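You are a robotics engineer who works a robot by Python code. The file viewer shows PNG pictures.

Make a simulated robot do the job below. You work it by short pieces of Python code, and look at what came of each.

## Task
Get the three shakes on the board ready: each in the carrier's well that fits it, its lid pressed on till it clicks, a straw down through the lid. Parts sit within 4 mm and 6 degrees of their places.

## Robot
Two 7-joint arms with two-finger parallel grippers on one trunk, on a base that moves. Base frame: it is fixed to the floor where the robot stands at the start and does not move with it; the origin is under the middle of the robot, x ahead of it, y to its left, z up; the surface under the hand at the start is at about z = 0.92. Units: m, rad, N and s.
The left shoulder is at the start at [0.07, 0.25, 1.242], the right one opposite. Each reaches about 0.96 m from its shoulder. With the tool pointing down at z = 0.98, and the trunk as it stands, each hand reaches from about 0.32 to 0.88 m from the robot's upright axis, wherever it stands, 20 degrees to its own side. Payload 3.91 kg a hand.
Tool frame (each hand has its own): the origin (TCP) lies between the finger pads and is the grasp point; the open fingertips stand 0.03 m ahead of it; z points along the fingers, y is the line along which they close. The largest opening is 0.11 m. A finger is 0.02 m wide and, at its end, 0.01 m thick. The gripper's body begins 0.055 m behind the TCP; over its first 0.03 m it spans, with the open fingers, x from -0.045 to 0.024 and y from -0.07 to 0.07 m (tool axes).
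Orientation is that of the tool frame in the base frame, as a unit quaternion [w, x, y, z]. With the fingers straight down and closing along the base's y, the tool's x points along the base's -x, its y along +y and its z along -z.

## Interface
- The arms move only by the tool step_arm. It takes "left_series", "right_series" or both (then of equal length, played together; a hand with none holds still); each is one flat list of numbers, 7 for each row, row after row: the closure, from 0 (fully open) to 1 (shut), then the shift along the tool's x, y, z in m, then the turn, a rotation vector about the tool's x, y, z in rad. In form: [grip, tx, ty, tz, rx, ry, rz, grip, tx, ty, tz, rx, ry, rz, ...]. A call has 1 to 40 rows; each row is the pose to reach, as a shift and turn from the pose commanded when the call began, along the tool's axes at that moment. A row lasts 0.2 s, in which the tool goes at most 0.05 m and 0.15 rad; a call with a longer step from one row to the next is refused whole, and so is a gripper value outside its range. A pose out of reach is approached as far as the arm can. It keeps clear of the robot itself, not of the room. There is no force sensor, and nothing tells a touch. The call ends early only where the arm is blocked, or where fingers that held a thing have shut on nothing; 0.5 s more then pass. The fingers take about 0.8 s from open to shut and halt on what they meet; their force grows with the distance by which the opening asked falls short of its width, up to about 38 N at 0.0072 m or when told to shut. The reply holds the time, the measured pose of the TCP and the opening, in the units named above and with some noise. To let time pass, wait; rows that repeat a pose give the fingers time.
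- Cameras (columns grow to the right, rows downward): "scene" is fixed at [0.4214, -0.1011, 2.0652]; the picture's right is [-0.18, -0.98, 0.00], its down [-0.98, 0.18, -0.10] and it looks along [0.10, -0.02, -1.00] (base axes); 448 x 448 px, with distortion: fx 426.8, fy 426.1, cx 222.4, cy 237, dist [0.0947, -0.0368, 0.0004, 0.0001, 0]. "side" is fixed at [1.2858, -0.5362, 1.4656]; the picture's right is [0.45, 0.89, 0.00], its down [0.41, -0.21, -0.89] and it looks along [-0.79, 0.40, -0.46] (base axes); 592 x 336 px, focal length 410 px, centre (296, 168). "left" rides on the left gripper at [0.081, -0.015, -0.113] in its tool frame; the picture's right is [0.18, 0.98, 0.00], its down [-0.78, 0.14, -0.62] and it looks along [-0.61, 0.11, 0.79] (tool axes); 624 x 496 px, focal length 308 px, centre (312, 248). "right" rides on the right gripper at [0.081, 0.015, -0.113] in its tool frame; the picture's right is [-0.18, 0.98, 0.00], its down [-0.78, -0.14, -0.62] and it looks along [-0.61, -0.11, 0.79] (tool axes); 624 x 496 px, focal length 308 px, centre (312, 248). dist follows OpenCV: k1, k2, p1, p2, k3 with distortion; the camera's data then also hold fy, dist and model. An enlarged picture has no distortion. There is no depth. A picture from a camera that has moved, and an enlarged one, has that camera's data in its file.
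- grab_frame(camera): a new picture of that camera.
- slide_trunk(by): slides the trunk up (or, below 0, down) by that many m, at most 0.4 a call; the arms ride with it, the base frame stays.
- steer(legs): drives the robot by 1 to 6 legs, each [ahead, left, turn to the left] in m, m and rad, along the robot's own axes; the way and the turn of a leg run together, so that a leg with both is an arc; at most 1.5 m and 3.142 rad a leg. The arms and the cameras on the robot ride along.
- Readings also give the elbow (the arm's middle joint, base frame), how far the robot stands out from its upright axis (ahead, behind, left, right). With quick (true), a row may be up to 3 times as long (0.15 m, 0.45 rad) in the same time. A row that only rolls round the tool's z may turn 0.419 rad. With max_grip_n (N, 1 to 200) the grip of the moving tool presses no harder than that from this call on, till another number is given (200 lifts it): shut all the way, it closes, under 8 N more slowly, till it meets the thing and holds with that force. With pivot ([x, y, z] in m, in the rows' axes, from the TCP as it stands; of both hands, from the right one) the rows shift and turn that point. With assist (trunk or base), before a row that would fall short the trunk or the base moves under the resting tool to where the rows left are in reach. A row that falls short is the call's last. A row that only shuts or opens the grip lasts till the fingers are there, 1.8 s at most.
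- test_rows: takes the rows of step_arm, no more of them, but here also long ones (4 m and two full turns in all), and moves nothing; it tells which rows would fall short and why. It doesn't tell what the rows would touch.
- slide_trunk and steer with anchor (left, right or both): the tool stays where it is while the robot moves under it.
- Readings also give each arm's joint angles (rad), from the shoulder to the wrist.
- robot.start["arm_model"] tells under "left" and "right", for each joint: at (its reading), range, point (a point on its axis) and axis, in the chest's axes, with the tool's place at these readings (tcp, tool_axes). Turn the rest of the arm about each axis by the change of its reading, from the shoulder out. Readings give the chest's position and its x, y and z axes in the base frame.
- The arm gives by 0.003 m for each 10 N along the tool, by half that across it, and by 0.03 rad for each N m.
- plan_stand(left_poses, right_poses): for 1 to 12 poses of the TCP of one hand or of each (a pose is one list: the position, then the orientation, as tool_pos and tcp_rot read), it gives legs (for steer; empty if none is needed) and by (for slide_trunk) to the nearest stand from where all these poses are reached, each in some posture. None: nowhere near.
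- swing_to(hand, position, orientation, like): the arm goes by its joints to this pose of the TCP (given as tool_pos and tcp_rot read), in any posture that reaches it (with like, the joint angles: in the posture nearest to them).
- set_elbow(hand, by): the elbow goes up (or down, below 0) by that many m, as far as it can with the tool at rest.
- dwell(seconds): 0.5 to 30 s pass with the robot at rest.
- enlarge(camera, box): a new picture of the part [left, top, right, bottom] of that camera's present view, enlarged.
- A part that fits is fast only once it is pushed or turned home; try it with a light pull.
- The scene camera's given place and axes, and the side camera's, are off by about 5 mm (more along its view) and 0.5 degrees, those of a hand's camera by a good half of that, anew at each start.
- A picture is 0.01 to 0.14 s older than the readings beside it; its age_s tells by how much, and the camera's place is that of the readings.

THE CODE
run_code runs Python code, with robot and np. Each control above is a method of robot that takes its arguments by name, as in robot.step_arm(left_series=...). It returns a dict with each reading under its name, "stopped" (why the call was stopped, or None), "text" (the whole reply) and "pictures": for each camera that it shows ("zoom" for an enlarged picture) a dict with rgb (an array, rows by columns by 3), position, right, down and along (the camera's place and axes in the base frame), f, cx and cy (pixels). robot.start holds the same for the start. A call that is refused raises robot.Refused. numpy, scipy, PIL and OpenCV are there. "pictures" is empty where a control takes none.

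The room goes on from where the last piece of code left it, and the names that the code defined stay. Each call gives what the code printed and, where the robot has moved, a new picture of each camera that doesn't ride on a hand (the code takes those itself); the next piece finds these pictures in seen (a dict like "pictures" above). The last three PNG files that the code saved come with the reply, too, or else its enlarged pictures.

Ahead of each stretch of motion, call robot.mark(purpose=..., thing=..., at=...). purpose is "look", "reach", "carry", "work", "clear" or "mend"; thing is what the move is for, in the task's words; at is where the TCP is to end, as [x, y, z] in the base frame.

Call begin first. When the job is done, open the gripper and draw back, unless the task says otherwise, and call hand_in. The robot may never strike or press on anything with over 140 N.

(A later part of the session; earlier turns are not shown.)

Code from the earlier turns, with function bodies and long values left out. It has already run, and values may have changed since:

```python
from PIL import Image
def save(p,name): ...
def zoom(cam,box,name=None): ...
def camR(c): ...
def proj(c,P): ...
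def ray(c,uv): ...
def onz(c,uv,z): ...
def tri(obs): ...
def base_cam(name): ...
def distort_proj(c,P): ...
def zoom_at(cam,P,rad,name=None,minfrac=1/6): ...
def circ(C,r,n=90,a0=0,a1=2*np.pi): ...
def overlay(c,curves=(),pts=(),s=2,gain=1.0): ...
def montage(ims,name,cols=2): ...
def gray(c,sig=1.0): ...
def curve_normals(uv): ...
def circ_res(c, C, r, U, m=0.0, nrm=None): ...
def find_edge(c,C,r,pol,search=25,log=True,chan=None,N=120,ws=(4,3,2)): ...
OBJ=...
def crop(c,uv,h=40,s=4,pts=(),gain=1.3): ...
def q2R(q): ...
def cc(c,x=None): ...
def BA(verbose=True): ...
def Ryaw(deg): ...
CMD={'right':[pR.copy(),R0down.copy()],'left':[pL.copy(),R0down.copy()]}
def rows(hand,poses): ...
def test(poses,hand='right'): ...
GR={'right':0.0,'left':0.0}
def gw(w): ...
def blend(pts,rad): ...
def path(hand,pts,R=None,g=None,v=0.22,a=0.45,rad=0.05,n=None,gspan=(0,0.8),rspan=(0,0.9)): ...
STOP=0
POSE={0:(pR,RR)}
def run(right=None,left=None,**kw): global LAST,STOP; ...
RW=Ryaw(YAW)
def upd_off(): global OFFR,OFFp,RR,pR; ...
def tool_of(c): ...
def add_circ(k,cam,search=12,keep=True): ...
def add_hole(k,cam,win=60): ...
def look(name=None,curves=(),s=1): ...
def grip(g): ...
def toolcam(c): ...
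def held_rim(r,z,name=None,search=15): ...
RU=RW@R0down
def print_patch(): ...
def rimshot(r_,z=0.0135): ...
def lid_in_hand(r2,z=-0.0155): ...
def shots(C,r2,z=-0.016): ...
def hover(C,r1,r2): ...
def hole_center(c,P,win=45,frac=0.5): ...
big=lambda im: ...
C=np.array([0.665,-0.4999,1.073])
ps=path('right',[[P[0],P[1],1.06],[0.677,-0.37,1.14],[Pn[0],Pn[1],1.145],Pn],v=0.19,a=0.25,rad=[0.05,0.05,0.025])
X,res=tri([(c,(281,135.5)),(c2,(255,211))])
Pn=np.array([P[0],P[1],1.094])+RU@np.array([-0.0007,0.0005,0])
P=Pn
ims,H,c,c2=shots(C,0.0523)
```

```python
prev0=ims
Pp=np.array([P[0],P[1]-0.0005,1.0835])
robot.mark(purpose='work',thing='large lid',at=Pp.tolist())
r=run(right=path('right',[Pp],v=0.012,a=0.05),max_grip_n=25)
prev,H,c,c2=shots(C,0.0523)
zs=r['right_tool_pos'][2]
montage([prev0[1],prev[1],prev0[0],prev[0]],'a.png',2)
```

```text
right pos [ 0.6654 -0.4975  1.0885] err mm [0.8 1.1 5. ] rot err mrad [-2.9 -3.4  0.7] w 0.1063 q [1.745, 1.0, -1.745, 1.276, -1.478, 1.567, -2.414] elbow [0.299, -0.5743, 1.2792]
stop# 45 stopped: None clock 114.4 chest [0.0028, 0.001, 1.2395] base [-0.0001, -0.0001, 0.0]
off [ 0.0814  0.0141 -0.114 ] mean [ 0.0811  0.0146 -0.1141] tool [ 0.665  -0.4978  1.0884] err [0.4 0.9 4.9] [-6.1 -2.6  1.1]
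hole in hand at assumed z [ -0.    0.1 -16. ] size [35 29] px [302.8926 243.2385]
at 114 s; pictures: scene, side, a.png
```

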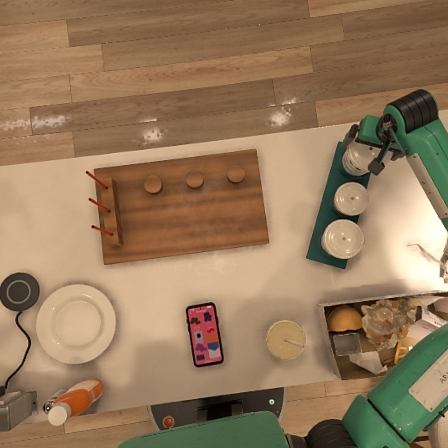

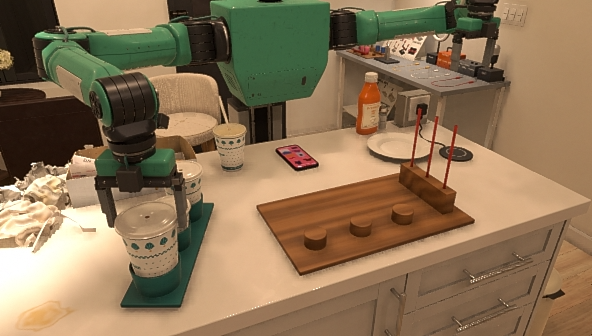

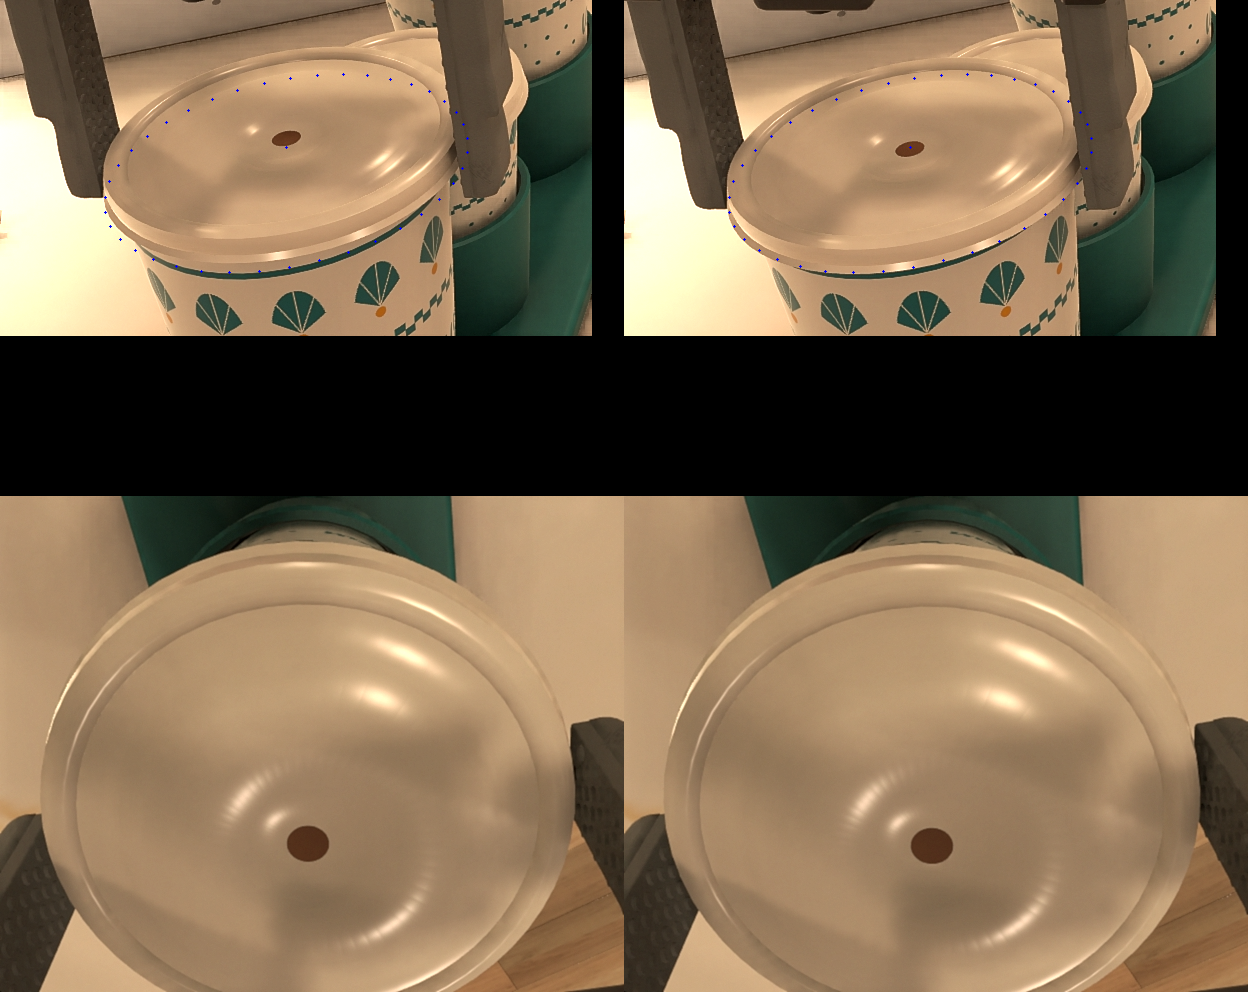

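```python
Pu=np.array([P[0],P[1]-0.0003,zs+0.006])
robot.mark(purpose='work',thing='large lid',at=Pu.tolist())
r=run(right=path('right',[Pu],v=0.015,a=0.05))
ims,H,c,c2=shots(C,0.0523)
montage([prev[1],ims[1]],'a.png',2)
ims2=[]
for cam in ('side','scene'):
    c=cc(zoom_at(cam,[0.648,0.148,1.04],0.125))
    ims2.append(overlay(c,curves=[[[*OBJ[k][:2],z] for z in np.arange(0.9327,1.145,0.01)] for k in ('s1','s2','s3')],s=2,gain=1.3))
montage(ims2,'b.png',2)
```

```text
right pos [ 0.6657 -0.4975  1.0912] err mm [ 1.1  0.9 -3.3] rot err mrad [-1.5  2.4  2.6] w 0.1063 q [1.751, 1.004, -1.742, 1.281, -1.477, 1.578, -2.41] elbow [0.2973, -0.5739, 1.2794]
stop# 46 stopped: None clock 115.9 chest [0.0052, -0.0002, 1.2412] base [-0.0001, -0.0001, 0.0]
off [ 0.081   0.0132 -0.115 ] mean [ 0.0811  0.0145 -0.1141] tool [ 0.6653 -0.4987  1.0921] err [ 0.7 -0.3 -2.4] [-0.7  1.   2.6]
hole in hand at assumed z [  0.   0. -16.] size [35 30] px [302.884  243.4346]
at 116 s; pictures: scene, side, a.png
```

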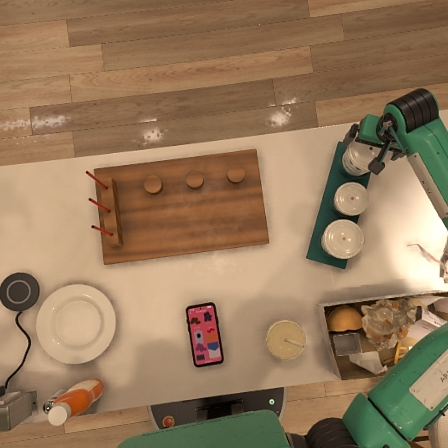

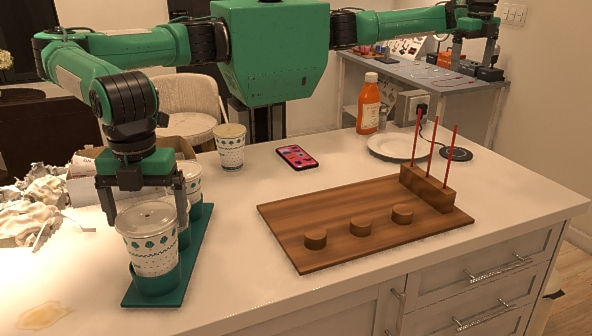

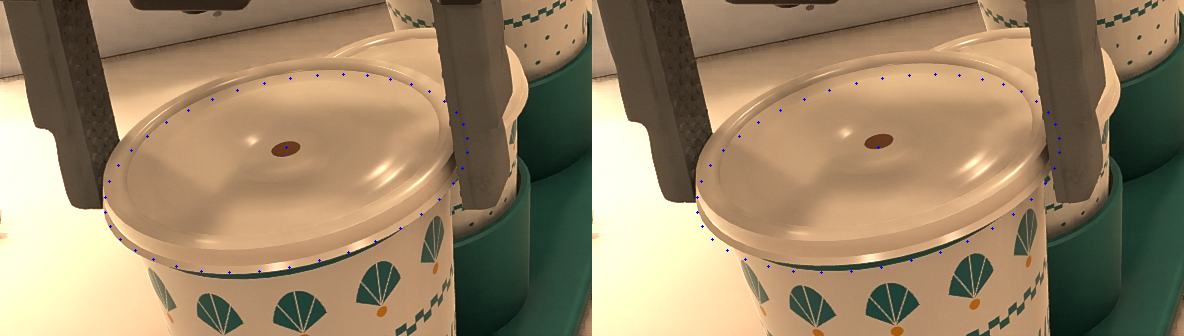

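View /workdir/runs/start0/b.png

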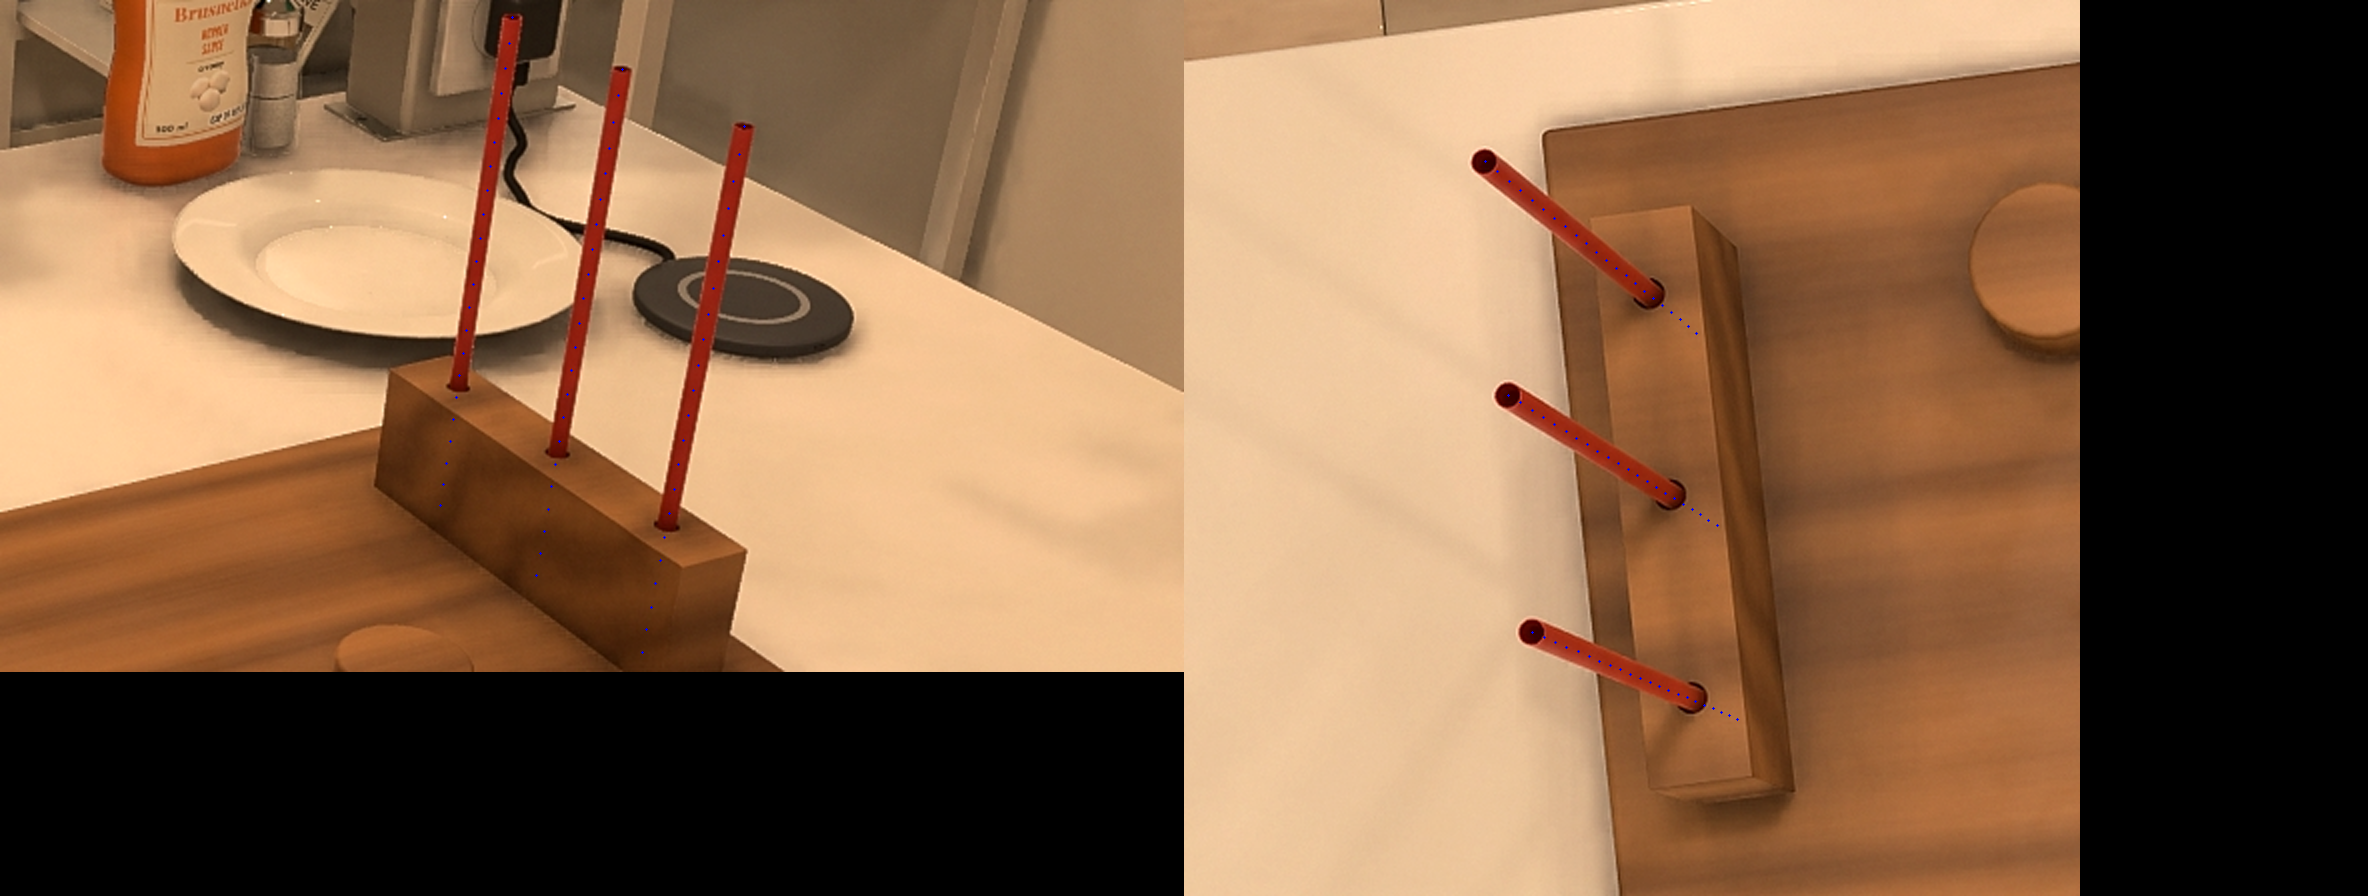

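```python
P=np.array([P[0]-0.0005,P[1]-0.001,1.090])
robot.mark(purpose='clear',thing='large lid',at=P.tolist())
r=run(right=path('right',[P],v=0.02,a=0.08)+[(0.0,P,RW)])
ims,H,c,c2=shots(C,0.0523)
montage(ims,'a.png')
o=OBJ['s1']; Pn=np.array([o[0]-0.0008,o[1]+0.0005,1.135])
ps=path('right',[[P[0],P[1],1.17],[Pn[0],Pn[1],1.22],Pn],g=gw(0.03),gspan=(0.2,0.7),v=0.23,a=0.25,rad=[0.04,0.04])
t=robot.test_rows(right_series=rows('right',ps))['text']; print(len(ps),t)
```

```text
right pos [ 0.6642 -0.4971  1.0883] err mm [ 0.1  2.  -1.7] rot err mrad [-1.5  2.4  0.2] w 0.1102 q [1.745, 1.007, -1.742, 1.286, -1.478, 1.573, -2.409] elbow [0.2982, -0.579, 1.2755]
stop# 47 stopped: None clock 117.1 chest [0.0047, 0.0001, 1.2413] base [-0.0001, -0.0001, 0.0]
off [ 0.0806  0.0133 -0.1142] mean [ 0.0811  0.0145 -0.1141] tool [ 0.6642 -0.4984  1.0884] err [ 0.1  0.8 -1.6] [1.2 0.3 0.7]
hole in hand at assumed z [  2.2  -0.3 -16. ] size [34 29] px [303.5631 251.2522]
22 every row is in reach
at 117 s; pictures: scene, side, a.png
```

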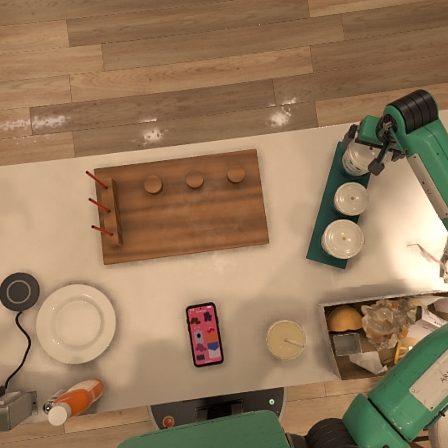

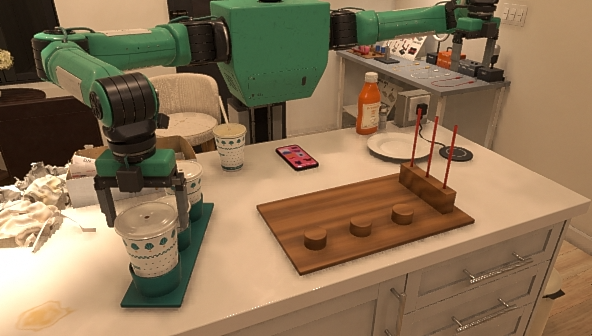

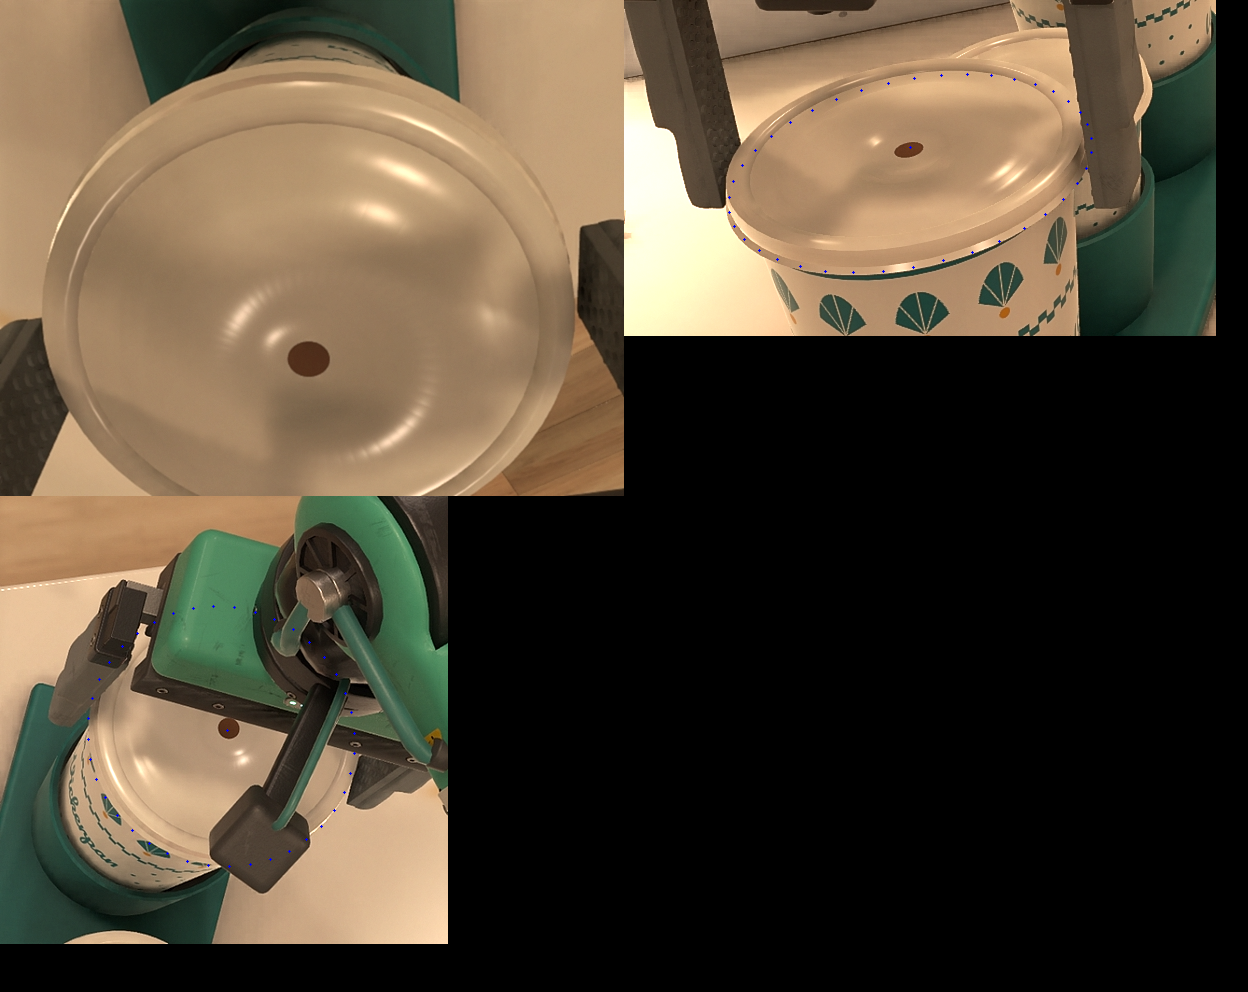

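```python
robot.mark(purpose='reach',thing='straw',at=Pn.tolist())
r=run(right=ps); P=Pn
def straw_view(k):
    h=look(); p=POSE[STOP][0]
    c=zoom('right',[225,100,395,235+20]); c['cam']='right'; ct=toolcam(c)
    zt=1.1427-p[2]
    im0=overlay(ct,curves=[[[0,0,z] for z in np.linspace(zt,0.979-p[2],12)],circ([0,0,zt],.0034,12)],s=1,gain=1.4)
    cs=cc(zoom_at('side',[*OBJ[k][:2],1.12],0.05))
    return [im0,overlay(cs,s=1,gain=1.4)],ct
ims,ct=straw_view('s1')
HOLE={}
for k,X in [('choc',[0.665,-0.5,1.075]),('pink',[0.565,-0.4515,1.0255]),('yel',[0.469,-0.4035,1.05])]:
    ob=[]
    for cam in ('scene','side'):
        c=cc(zoom_at(cam,X,0.02))
        try:
            uv,st=hole_center(c,X,win=30); ob.append((c,uv)); print(k,cam,uv,st[2:4],onz(c,uv,X[2]))
        except Exception as e: print(k,cam,'hidden')
    if len(ob)==2: print(tri(ob))
montage(ims,'a.png')
```

```text
right pos [0.7096 0.1457 1.1364] err mm [ 2.5 -0.   1.4] rot err mrad [ 5.8 -1.4  0.2] w 0.0289 q [1.742, -0.272, -1.676, 0.583, -1.356, 1.616, -1.826] elbow [0.444, -0.1237, 1.3031]
stop# 48 stopped: None clock 122.9 chest [0.0058, 0.0027, 1.2417] base [-0.0001, -0.0001, 0.0]
off [ 0.0815  0.0137 -0.1131] mean [ 0.0811  0.0145 -0.1141] tool [0.709  0.1452 1.1354] err [ 1.8 -0.5  0.4] [ 3.8 -2.6  0.3]
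choc scene [228.3524 234.8698] [20 20] [ 0.6658 -0.5006  1.075 ]
choc side [286.6965 157.1185] [30 15] [ 0.666  -0.5005  1.075 ]
(array([ 0.6658, -0.5005,  1.0749]), array([0.0001, 0.0001]))
pink scene [224.9671 241.1217] [19 19] [ 0.5641 -0.4511  1.0255]
pink side [274.2581 138.6129] [27 10] [ 0.5522 -0.4534  1.0255]
(array([ 0.5628, -0.452 ,  1.0306]), array([0.0027, 0.0027]))
yel scene [224.8393 236.8958] [21 21] [ 0.4696 -0.4032  1.05  ]
yel side [291.3412 156.4412] [22 10] [ 0.4697 -0.4034  1.05  ]
(array([ 0.4696, -0.4033,  1.0499]), array([0.0001, 0.0001]))
at 123 s; pictures: scene, side, a.png
```

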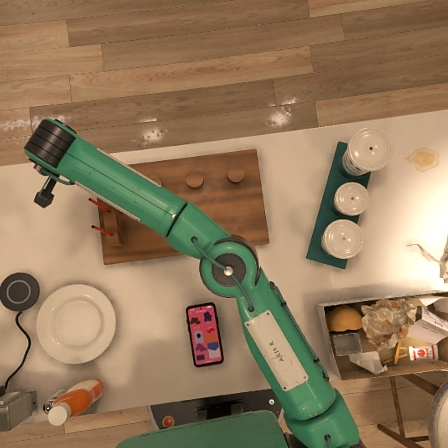

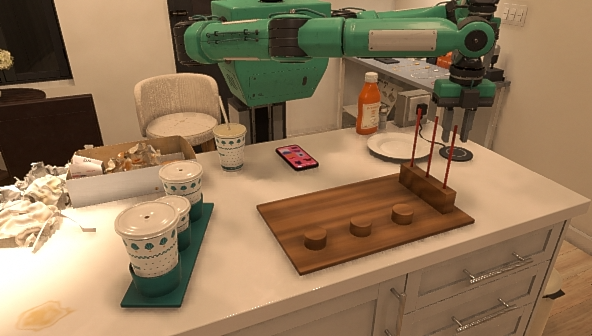

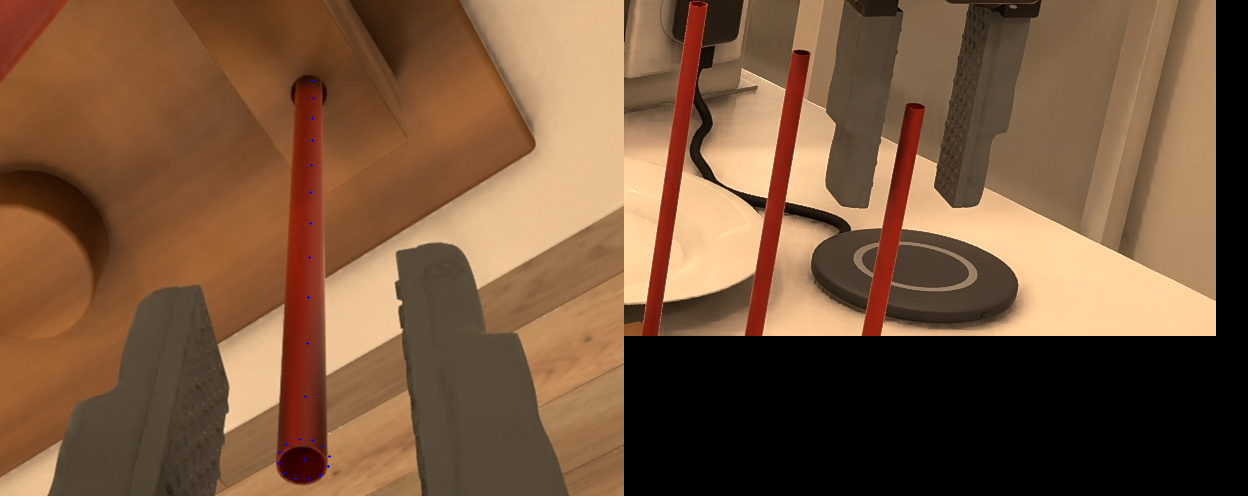

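```python
HOLE={'choc':np.array([0.6658,-0.5005,1.075]),'pink':np.array([0.5641,-0.4511,1.0255]),'yel':np.array([0.4696,-0.4033,1.05])}
P=P+RU@np.array([0,-0.0005,0])
r=run(right=[(gw(0.014),P,RW),(1.0,P,RW)],max_grip_n=12)
ims,ct=straw_view('s1')
montage(ims,'a.png')
```

```text
right pos [0.7076 0.146  1.1363] err mm [0.7 0.7 1.3] rot err mrad [-2.4 -1.5 -1.7] w 0.006 q [1.744, -0.278, -1.676, 0.576, -1.356, 1.623, -1.829] elbow [0.4421, -0.1195, 1.3031]
stop# 49 stopped: None clock 125.3 chest [0.0057, 0.0031, 1.2418] base [-0.0001, -0.0001, 0.0]
off [ 0.0805  0.0145 -0.1135] mean [ 0.0811  0.0145 -0.1141] tool [0.7082 0.1457 1.1357] err [1.2 0.4 0.7] [-2.5 -1.1 -0.7]
at 125 s; pictures: scene, side, a.png
```

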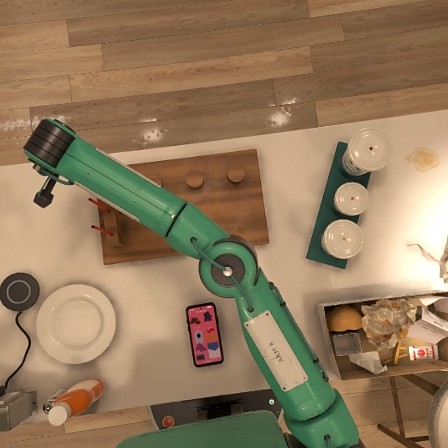

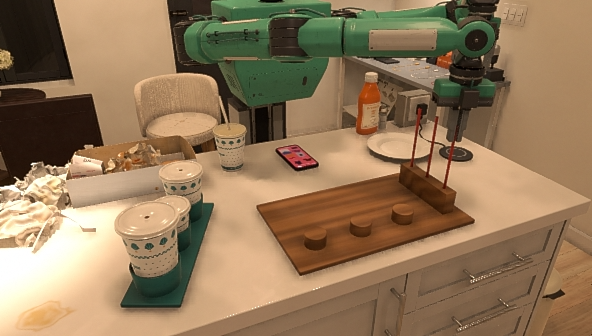

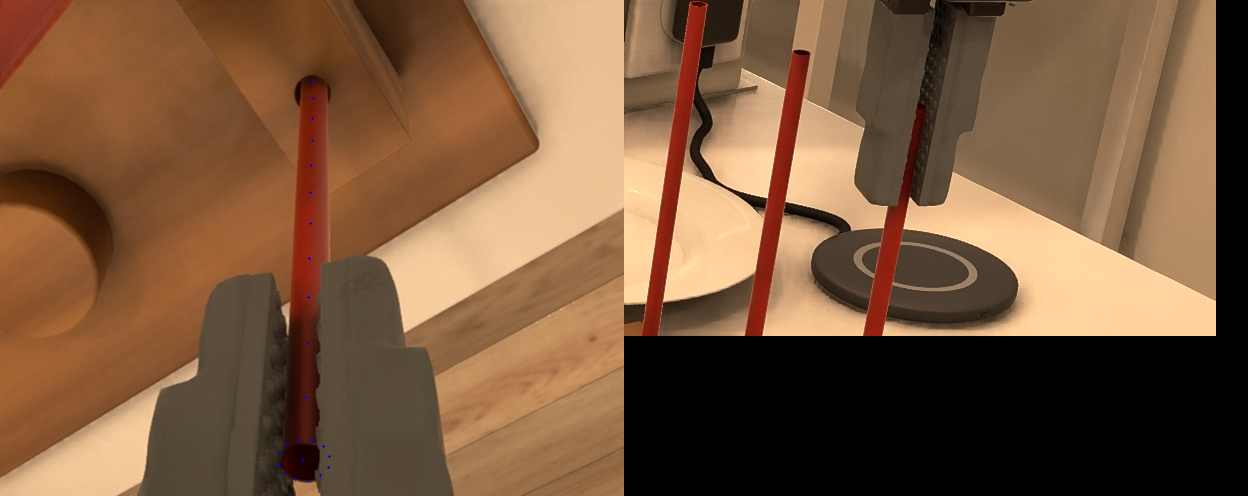

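```python
def chain(*segs):
    # successive path() pieces, without moving
    keep=[CMD['right'][0].copy(),CMD['right'][1].copy()],GR['right']; out=[]
    for pts,kw in segs:
        ps=path('right',pts,**kw); out+=ps; CMD['right']=[ps[-1][1].copy(),ps[-1][2]]; GR['right']=ps[-1][0]
    CMD['right'],GR['right']=keep; return out
X=HOLE['choc']; Pn=np.array([X[0],X[1]+0.0015,1.297])
robot.mark(purpose='carry',thing='straw',at=Pn.tolist())
ps=path('right',[[P[0],P[1],1.225],[0.68,-0.3,1.305],[Pn[0],Pn[1],1.305],Pn],v=0.2,a=0.11,rad=[0.028,0.1,0.008])
t=robot.test_rows(right_series=rows('right',ps))['text']; print(len(ps),t); assert t.startswith('every')
r=run(right=ps); P=Pn
def tip_views(X,name='a.png'):
    h=look(); V={}
    for cam in ('right','side','scene'):
        V[cam]=zoom_at(cam,X+[0,0,0.008],0.02)
    ims=[]
    for cam in V:
        c=cc(V[cam]); uv=proj(c,X+[0,0,0.008])[0].astype(int); V[cam]['o']=uv-75
        im=overlay(c,s=4,gain=1.3); ims.append(im[(uv[1]-75)*4:(uv[1]+75)*4,(uv[0]-75)*4:(uv[0]+75)*4])
    montage(ims,name,3); return V
V=tip_views(X)
```

```text
28 every row is in reach
right pos [ 0.6638 -0.499   1.2962] err mm [-2.  -0.  -0.8] rot err mrad [ 0.   0.  -1.7] w 0.006 q [2.056, 0.873, -1.74, 1.056, -1.4, 1.895, -2.494] elbow [0.3124, -0.5456, 1.3666]
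stop# 50 stopped: None clock 131.8 chest [0.0035, 0.0006, 1.2421] base [-0.0001, -0.0001, 0.0]
off [ 0.0807  0.0143 -0.1141] mean [ 0.0811  0.0145 -0.1141] tool [ 0.6641 -0.4993  1.2963] err [-1.7 -0.3 -0.7] [ 0.3  0.6 -0.1]
at 132 s; pictures: scene, side, a.png
```

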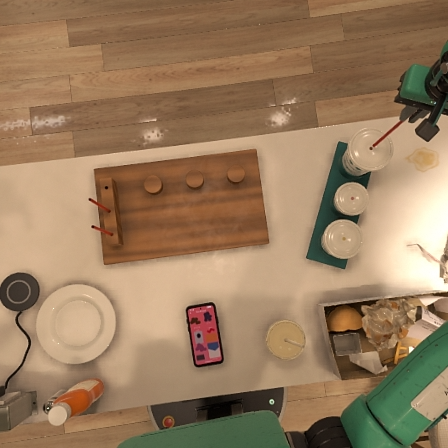

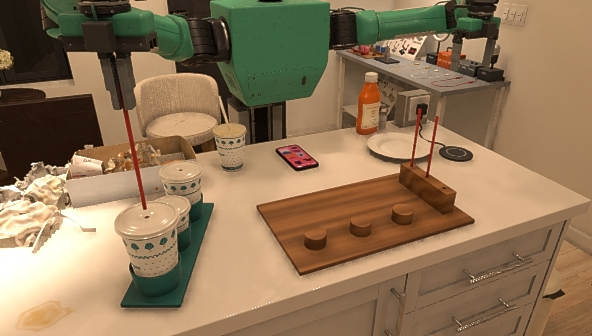

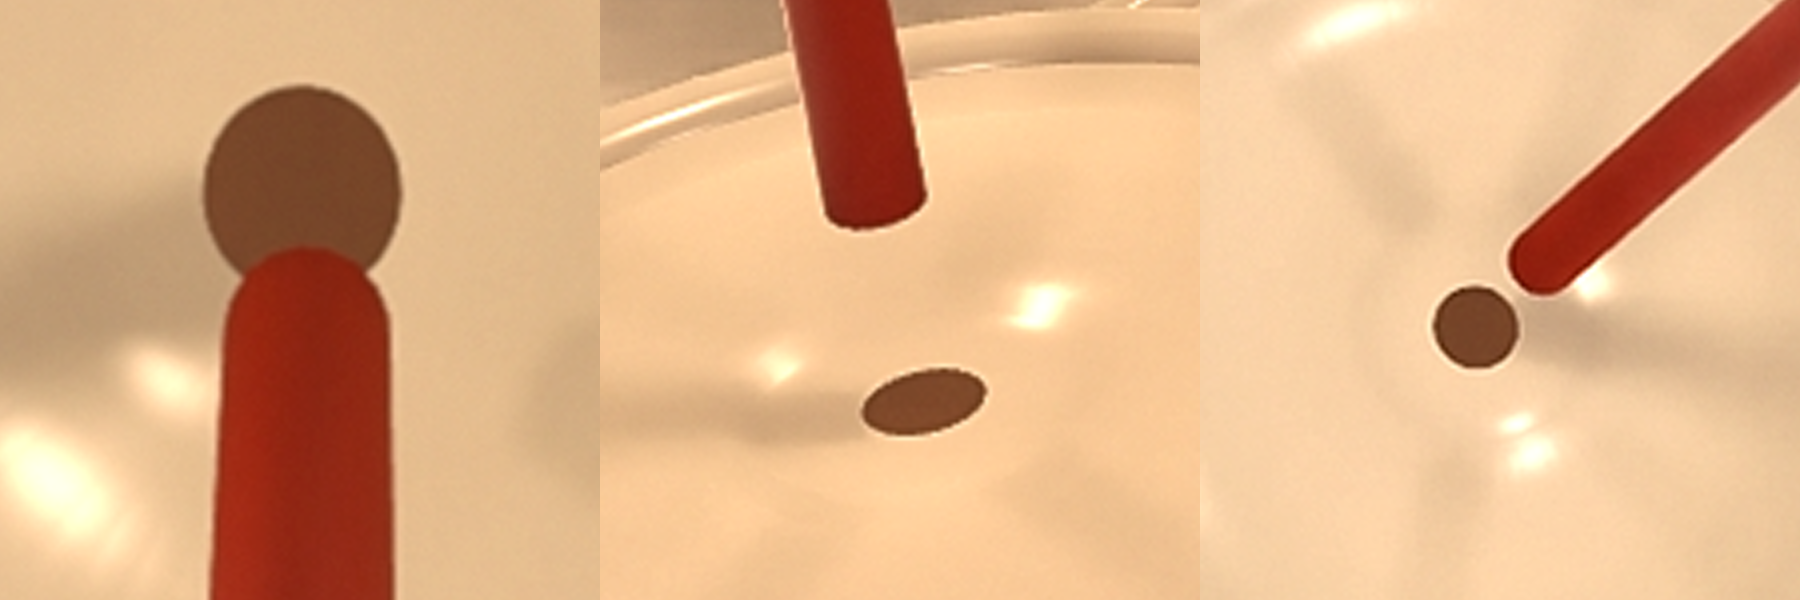

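```python
def tip_off(V,X,picks):
    ob=[]
    for cam,(tip,hole) in picks.items():
        c=cc(V[cam]); px=lambda a:V[cam]['o']+(np.array(a)+.5)/4-.5
        d=0 if hole is None else proj(c,X)[0]-px(hole)
        ob.append((c,px(tip)+d))
    T,res=tri(ob); print('tip-hole mm',np.round((T-X)*1000,2),'res',np.round(res*1000,2),'tip-tool',np.round((T-POSE[STOP][0])*1000,1)); return T-X
d=tip_off(V,X,{'right':((307,325),(302,190)),'side':((276,205),(324,401)),'scene':((342,262),(276,327))})
```

```text
tip-hole mm [ 0.94 -0.56 17.15] res [0.25 0.09 0.16] tip-tool [   2.9   -2.1 -204. ]
at 132 s; pictures: none, as the robot has not moved
```

```python
robot.mark(purpose='work',thing='straw',at=[float(P[0]-d[0]),float(P[1]-d[1]),1.143])
P=P-d+[0,0,0.004]
r=run(right=path('right',[P],v=0.025,a=0.06))
V=tip_views(X)
```

```text
right pos [ 0.6642 -0.4984  1.2833] err mm [-0.7  0.  -0.5] rot err mrad [-0.5 -1.9 -1.7] w 0.006 q [2.04, 0.888, -1.74, 1.086, -1.401, 1.878, -2.48] elbow [0.3087, -0.5463, 1.3603]
stop# 51 stopped: None clock 132.9 chest [0.0034, 0.0005, 1.2421] base [-0.0001, -0.0001, 0.0]
off [ 0.0807  0.0151 -0.116 ] mean [ 0.0811  0.0145 -0.1141] tool [ 0.6649 -0.498   1.2852] err [-0.   0.4  1.3] [-0.3 -0.9  0.5]
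at 133 s; pictures: scene, side, a.png
```

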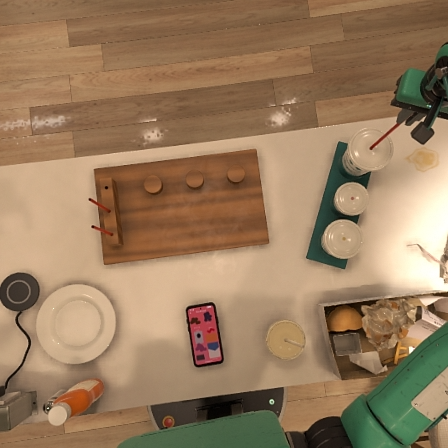

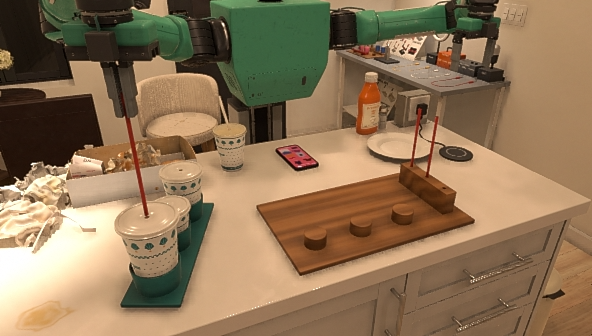

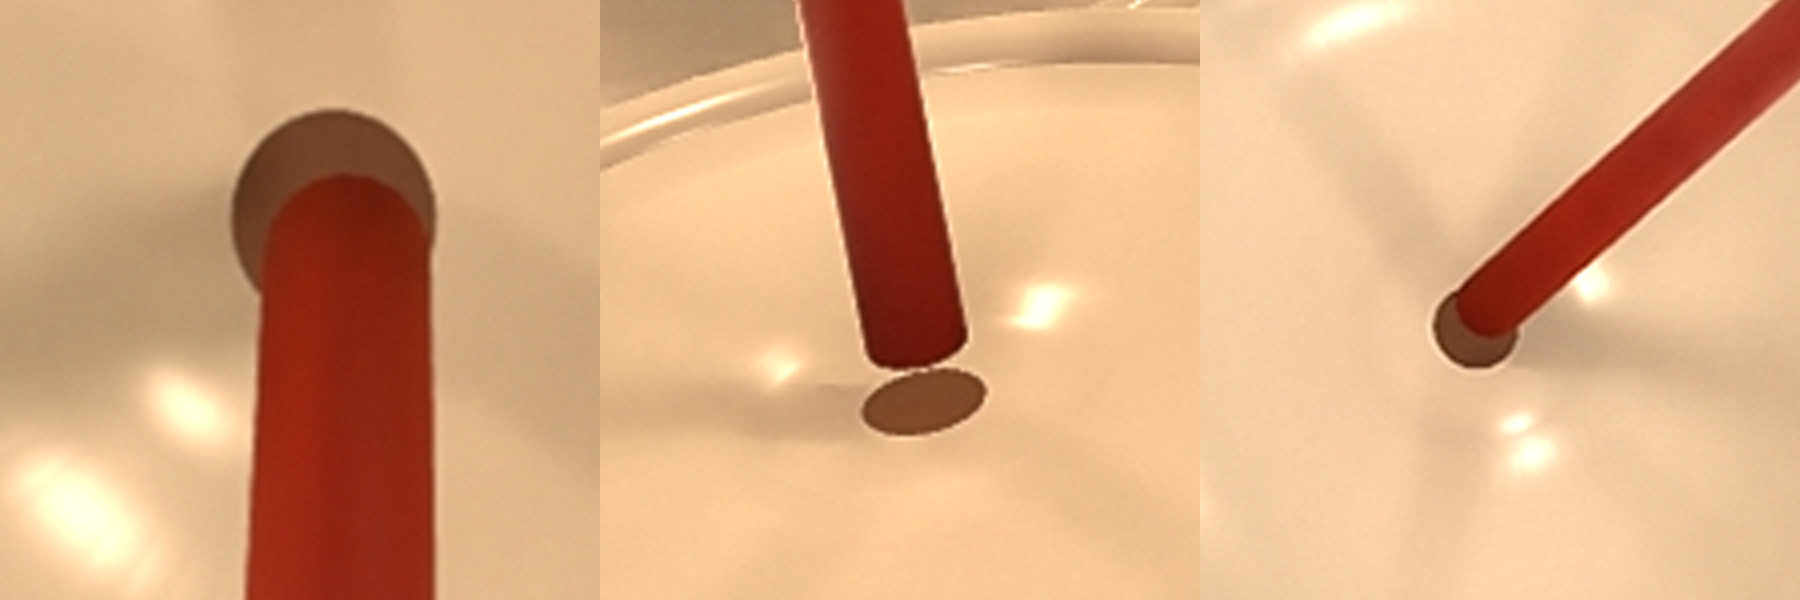

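```python
d=tip_off(V,X,{'right':((347,256),(334,214)),'side':((316,344),(324,401)),'scene':((290,305),(276,327))})
def inhand():
    c=zoom('right',[225,90,395,255]); c['cam']='right'
    return overlay(toolcam(c),curves=[[[0,0,z] for z in np.linspace(0.0065,-0.2035,8)]],s=1,gain=1.3)
i0=inhand()
Pn=P-[d[0]*0.8,d[1]*0.8,0.024]
r=run(right=path('right',[[Pn[0],Pn[1],P[2]-0.002],Pn],v=0.025,a=0.04,rad=0.001)); P=Pn
i1=inhand(); c=zoom_at('side',X+[0,0,0.04],0.09)
montage([i0,i1,overlay(c,s=1,gain=1.2)],'a.png')
```

```text
tip-hole mm [0.62 0.23 5.11] res [0.06 0.06 0.04] tip-tool [   2.2   -1.9 -203.2]
right pos [ 0.6652 -0.4985  1.2602] err mm [0.8 0.1 0.4] rot err mrad [ 0.   0.  -1.7] w 0.006 q [2.025, 0.909, -1.772, 1.124, -1.391, 1.829, -2.47] elbow [0.3015, -0.5525, 1.3558]
stop# 52 stopped: None clock 134.7 chest [0.0047, -0.0001, 1.2413] base [-0.0001, -0.0001, 0.0]
at 135 s; pictures: scene, side, a.png
```

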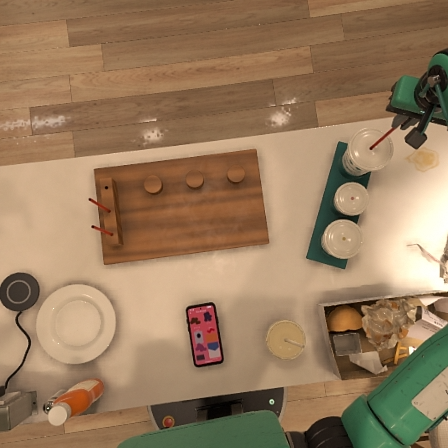

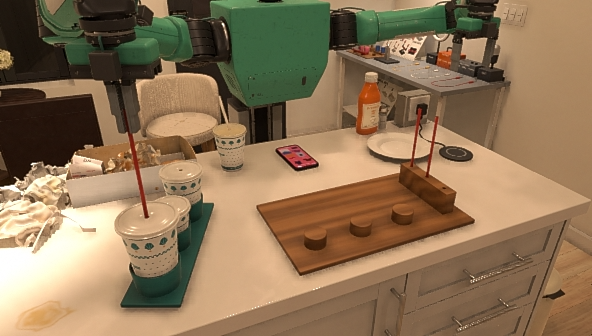

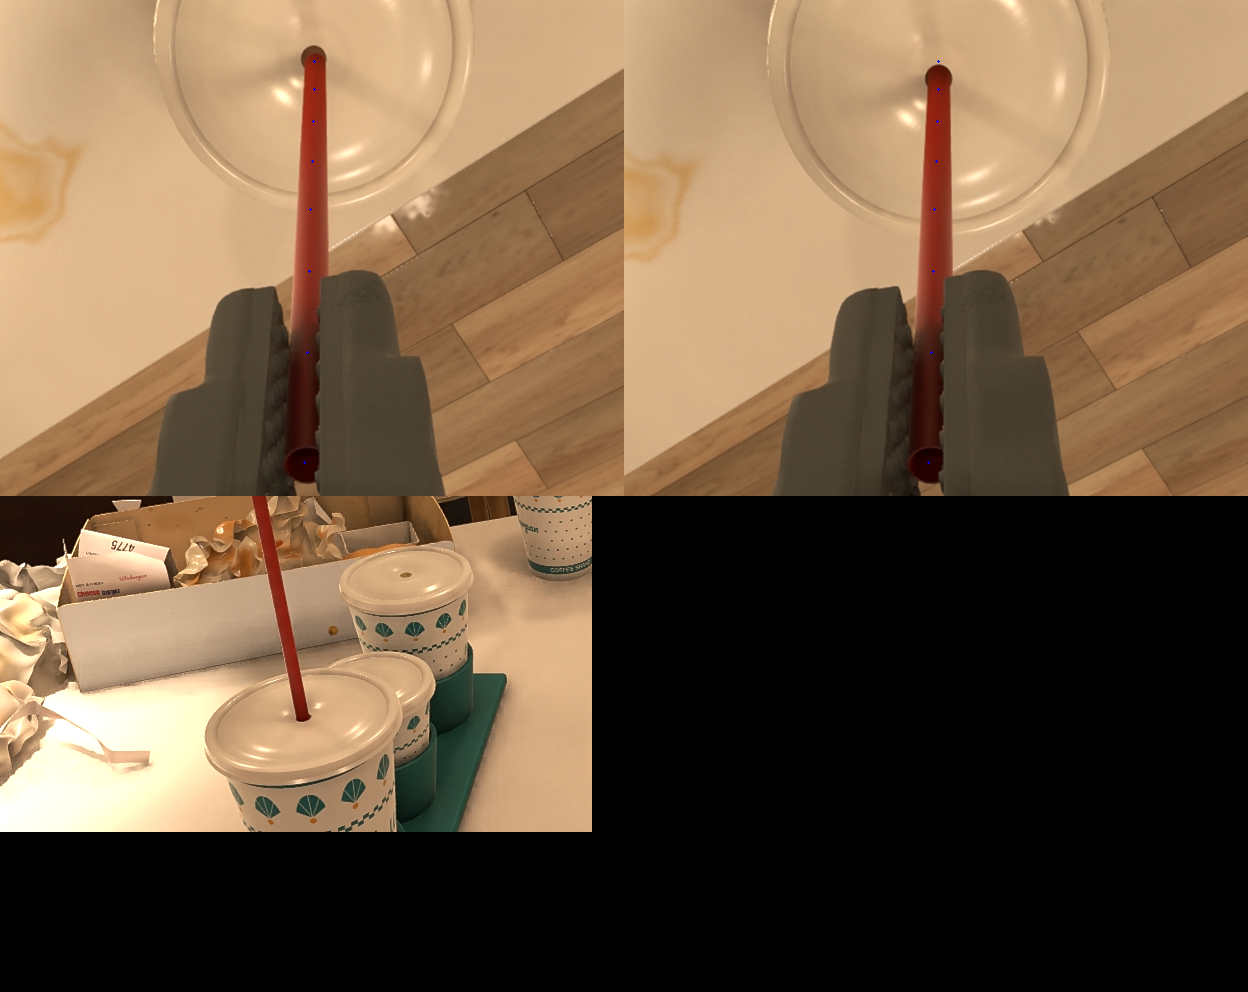

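```python
P=np.array([P[0],P[1],1.143])
r=run(right=path('right',[P],v=0.08,a=0.1))
i2=inhand(); c=zoom_at('side',X+[0,0,0.04],0.06)
montage([i1,i2,overlay(c,s=1,gain=1.2)],'a.png')
```

```text
right pos [ 0.6649 -0.4986  1.1418] err mm [ 0.5  0.  -1.2] rot err mrad [-0.5 -1.9 -1.7] w 0.006 q [1.871, 0.988, -1.808, 1.26, -1.421, 1.63, -2.421] elbow [0.2952, -0.5716, 1.3085]
stop# 53 stopped: None clock 137.4 chest [0.0057, -0.0004, 1.2426] base [-0.0001, -0.0001, 0.0]
at 137 s; pictures: scene, side, a.png
```

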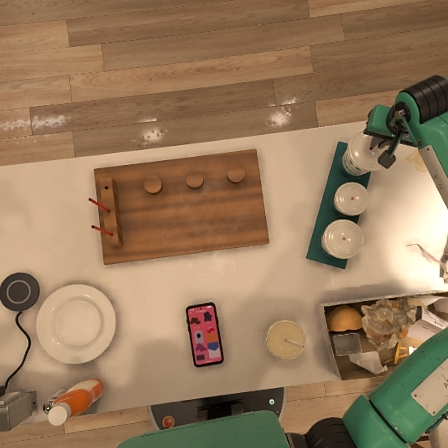

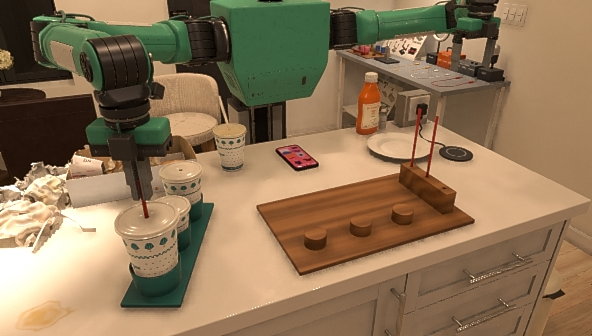

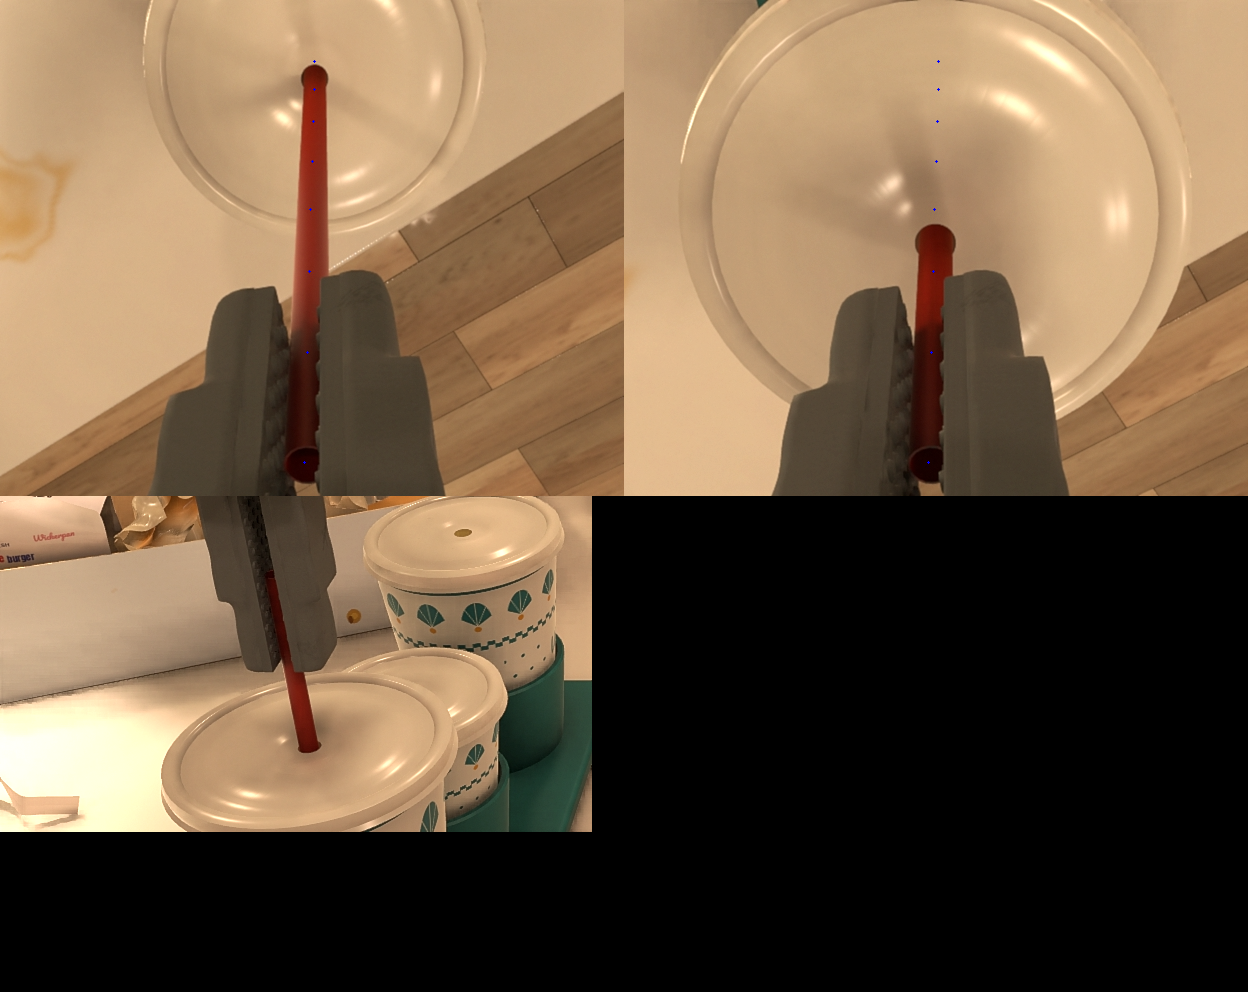

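```python
P=np.array([P[0],P[1],1.138])
robot.mark(purpose='work',thing='straw',at=P.tolist())
r=run(right=path('right',[P],v=0.015,a=0.05))
i3=inhand(); c3=zoom_at('side',X+[0,0,0.04],0.06)
robot.mark(purpose='clear',thing='straw',at=P.tolist())
r=run(right=grip(gw(0.03)))
i4=inhand(); c4=zoom_at('side',X+[0,0,0.04],0.06)
montage([i3,i4,overlay(c3,s=1,gain=1.2),overlay(c4,s=1,gain=1.2)],'a.png')
```

```text
right pos [ 0.6647 -0.4985  1.1429] err mm [0.3 0.1 4.9] rot err mrad [-0.5 -1.9 -1.7] w 0.006 q [1.868, 0.986, -1.806, 1.258, -1.422, 1.628, -2.421] elbow [0.299, -0.5744, 1.3071]
stop# 54 stopped: None clock 138.3 chest [0.0031, 0.0011, 1.2419] base [-0.0001, -0.0001, 0.0]
right pos [ 0.6631 -0.4977  1.1384] err mm [-1.3  0.9  0.4] rot err mrad [-2.4 -1.5 -1.7] w 0.0299 q [1.864, 0.99, -1.808, 1.265, -1.424, 1.623, -2.419] elbow [0.2939, -0.573, 1.3065]
stop# 55 stopped: None clock 139.1 chest [0.0042, -0.0012, 1.2434] base [-0.0001, -0.0001, 0.0]
at 139 s; pictures: scene, side, a.png
```

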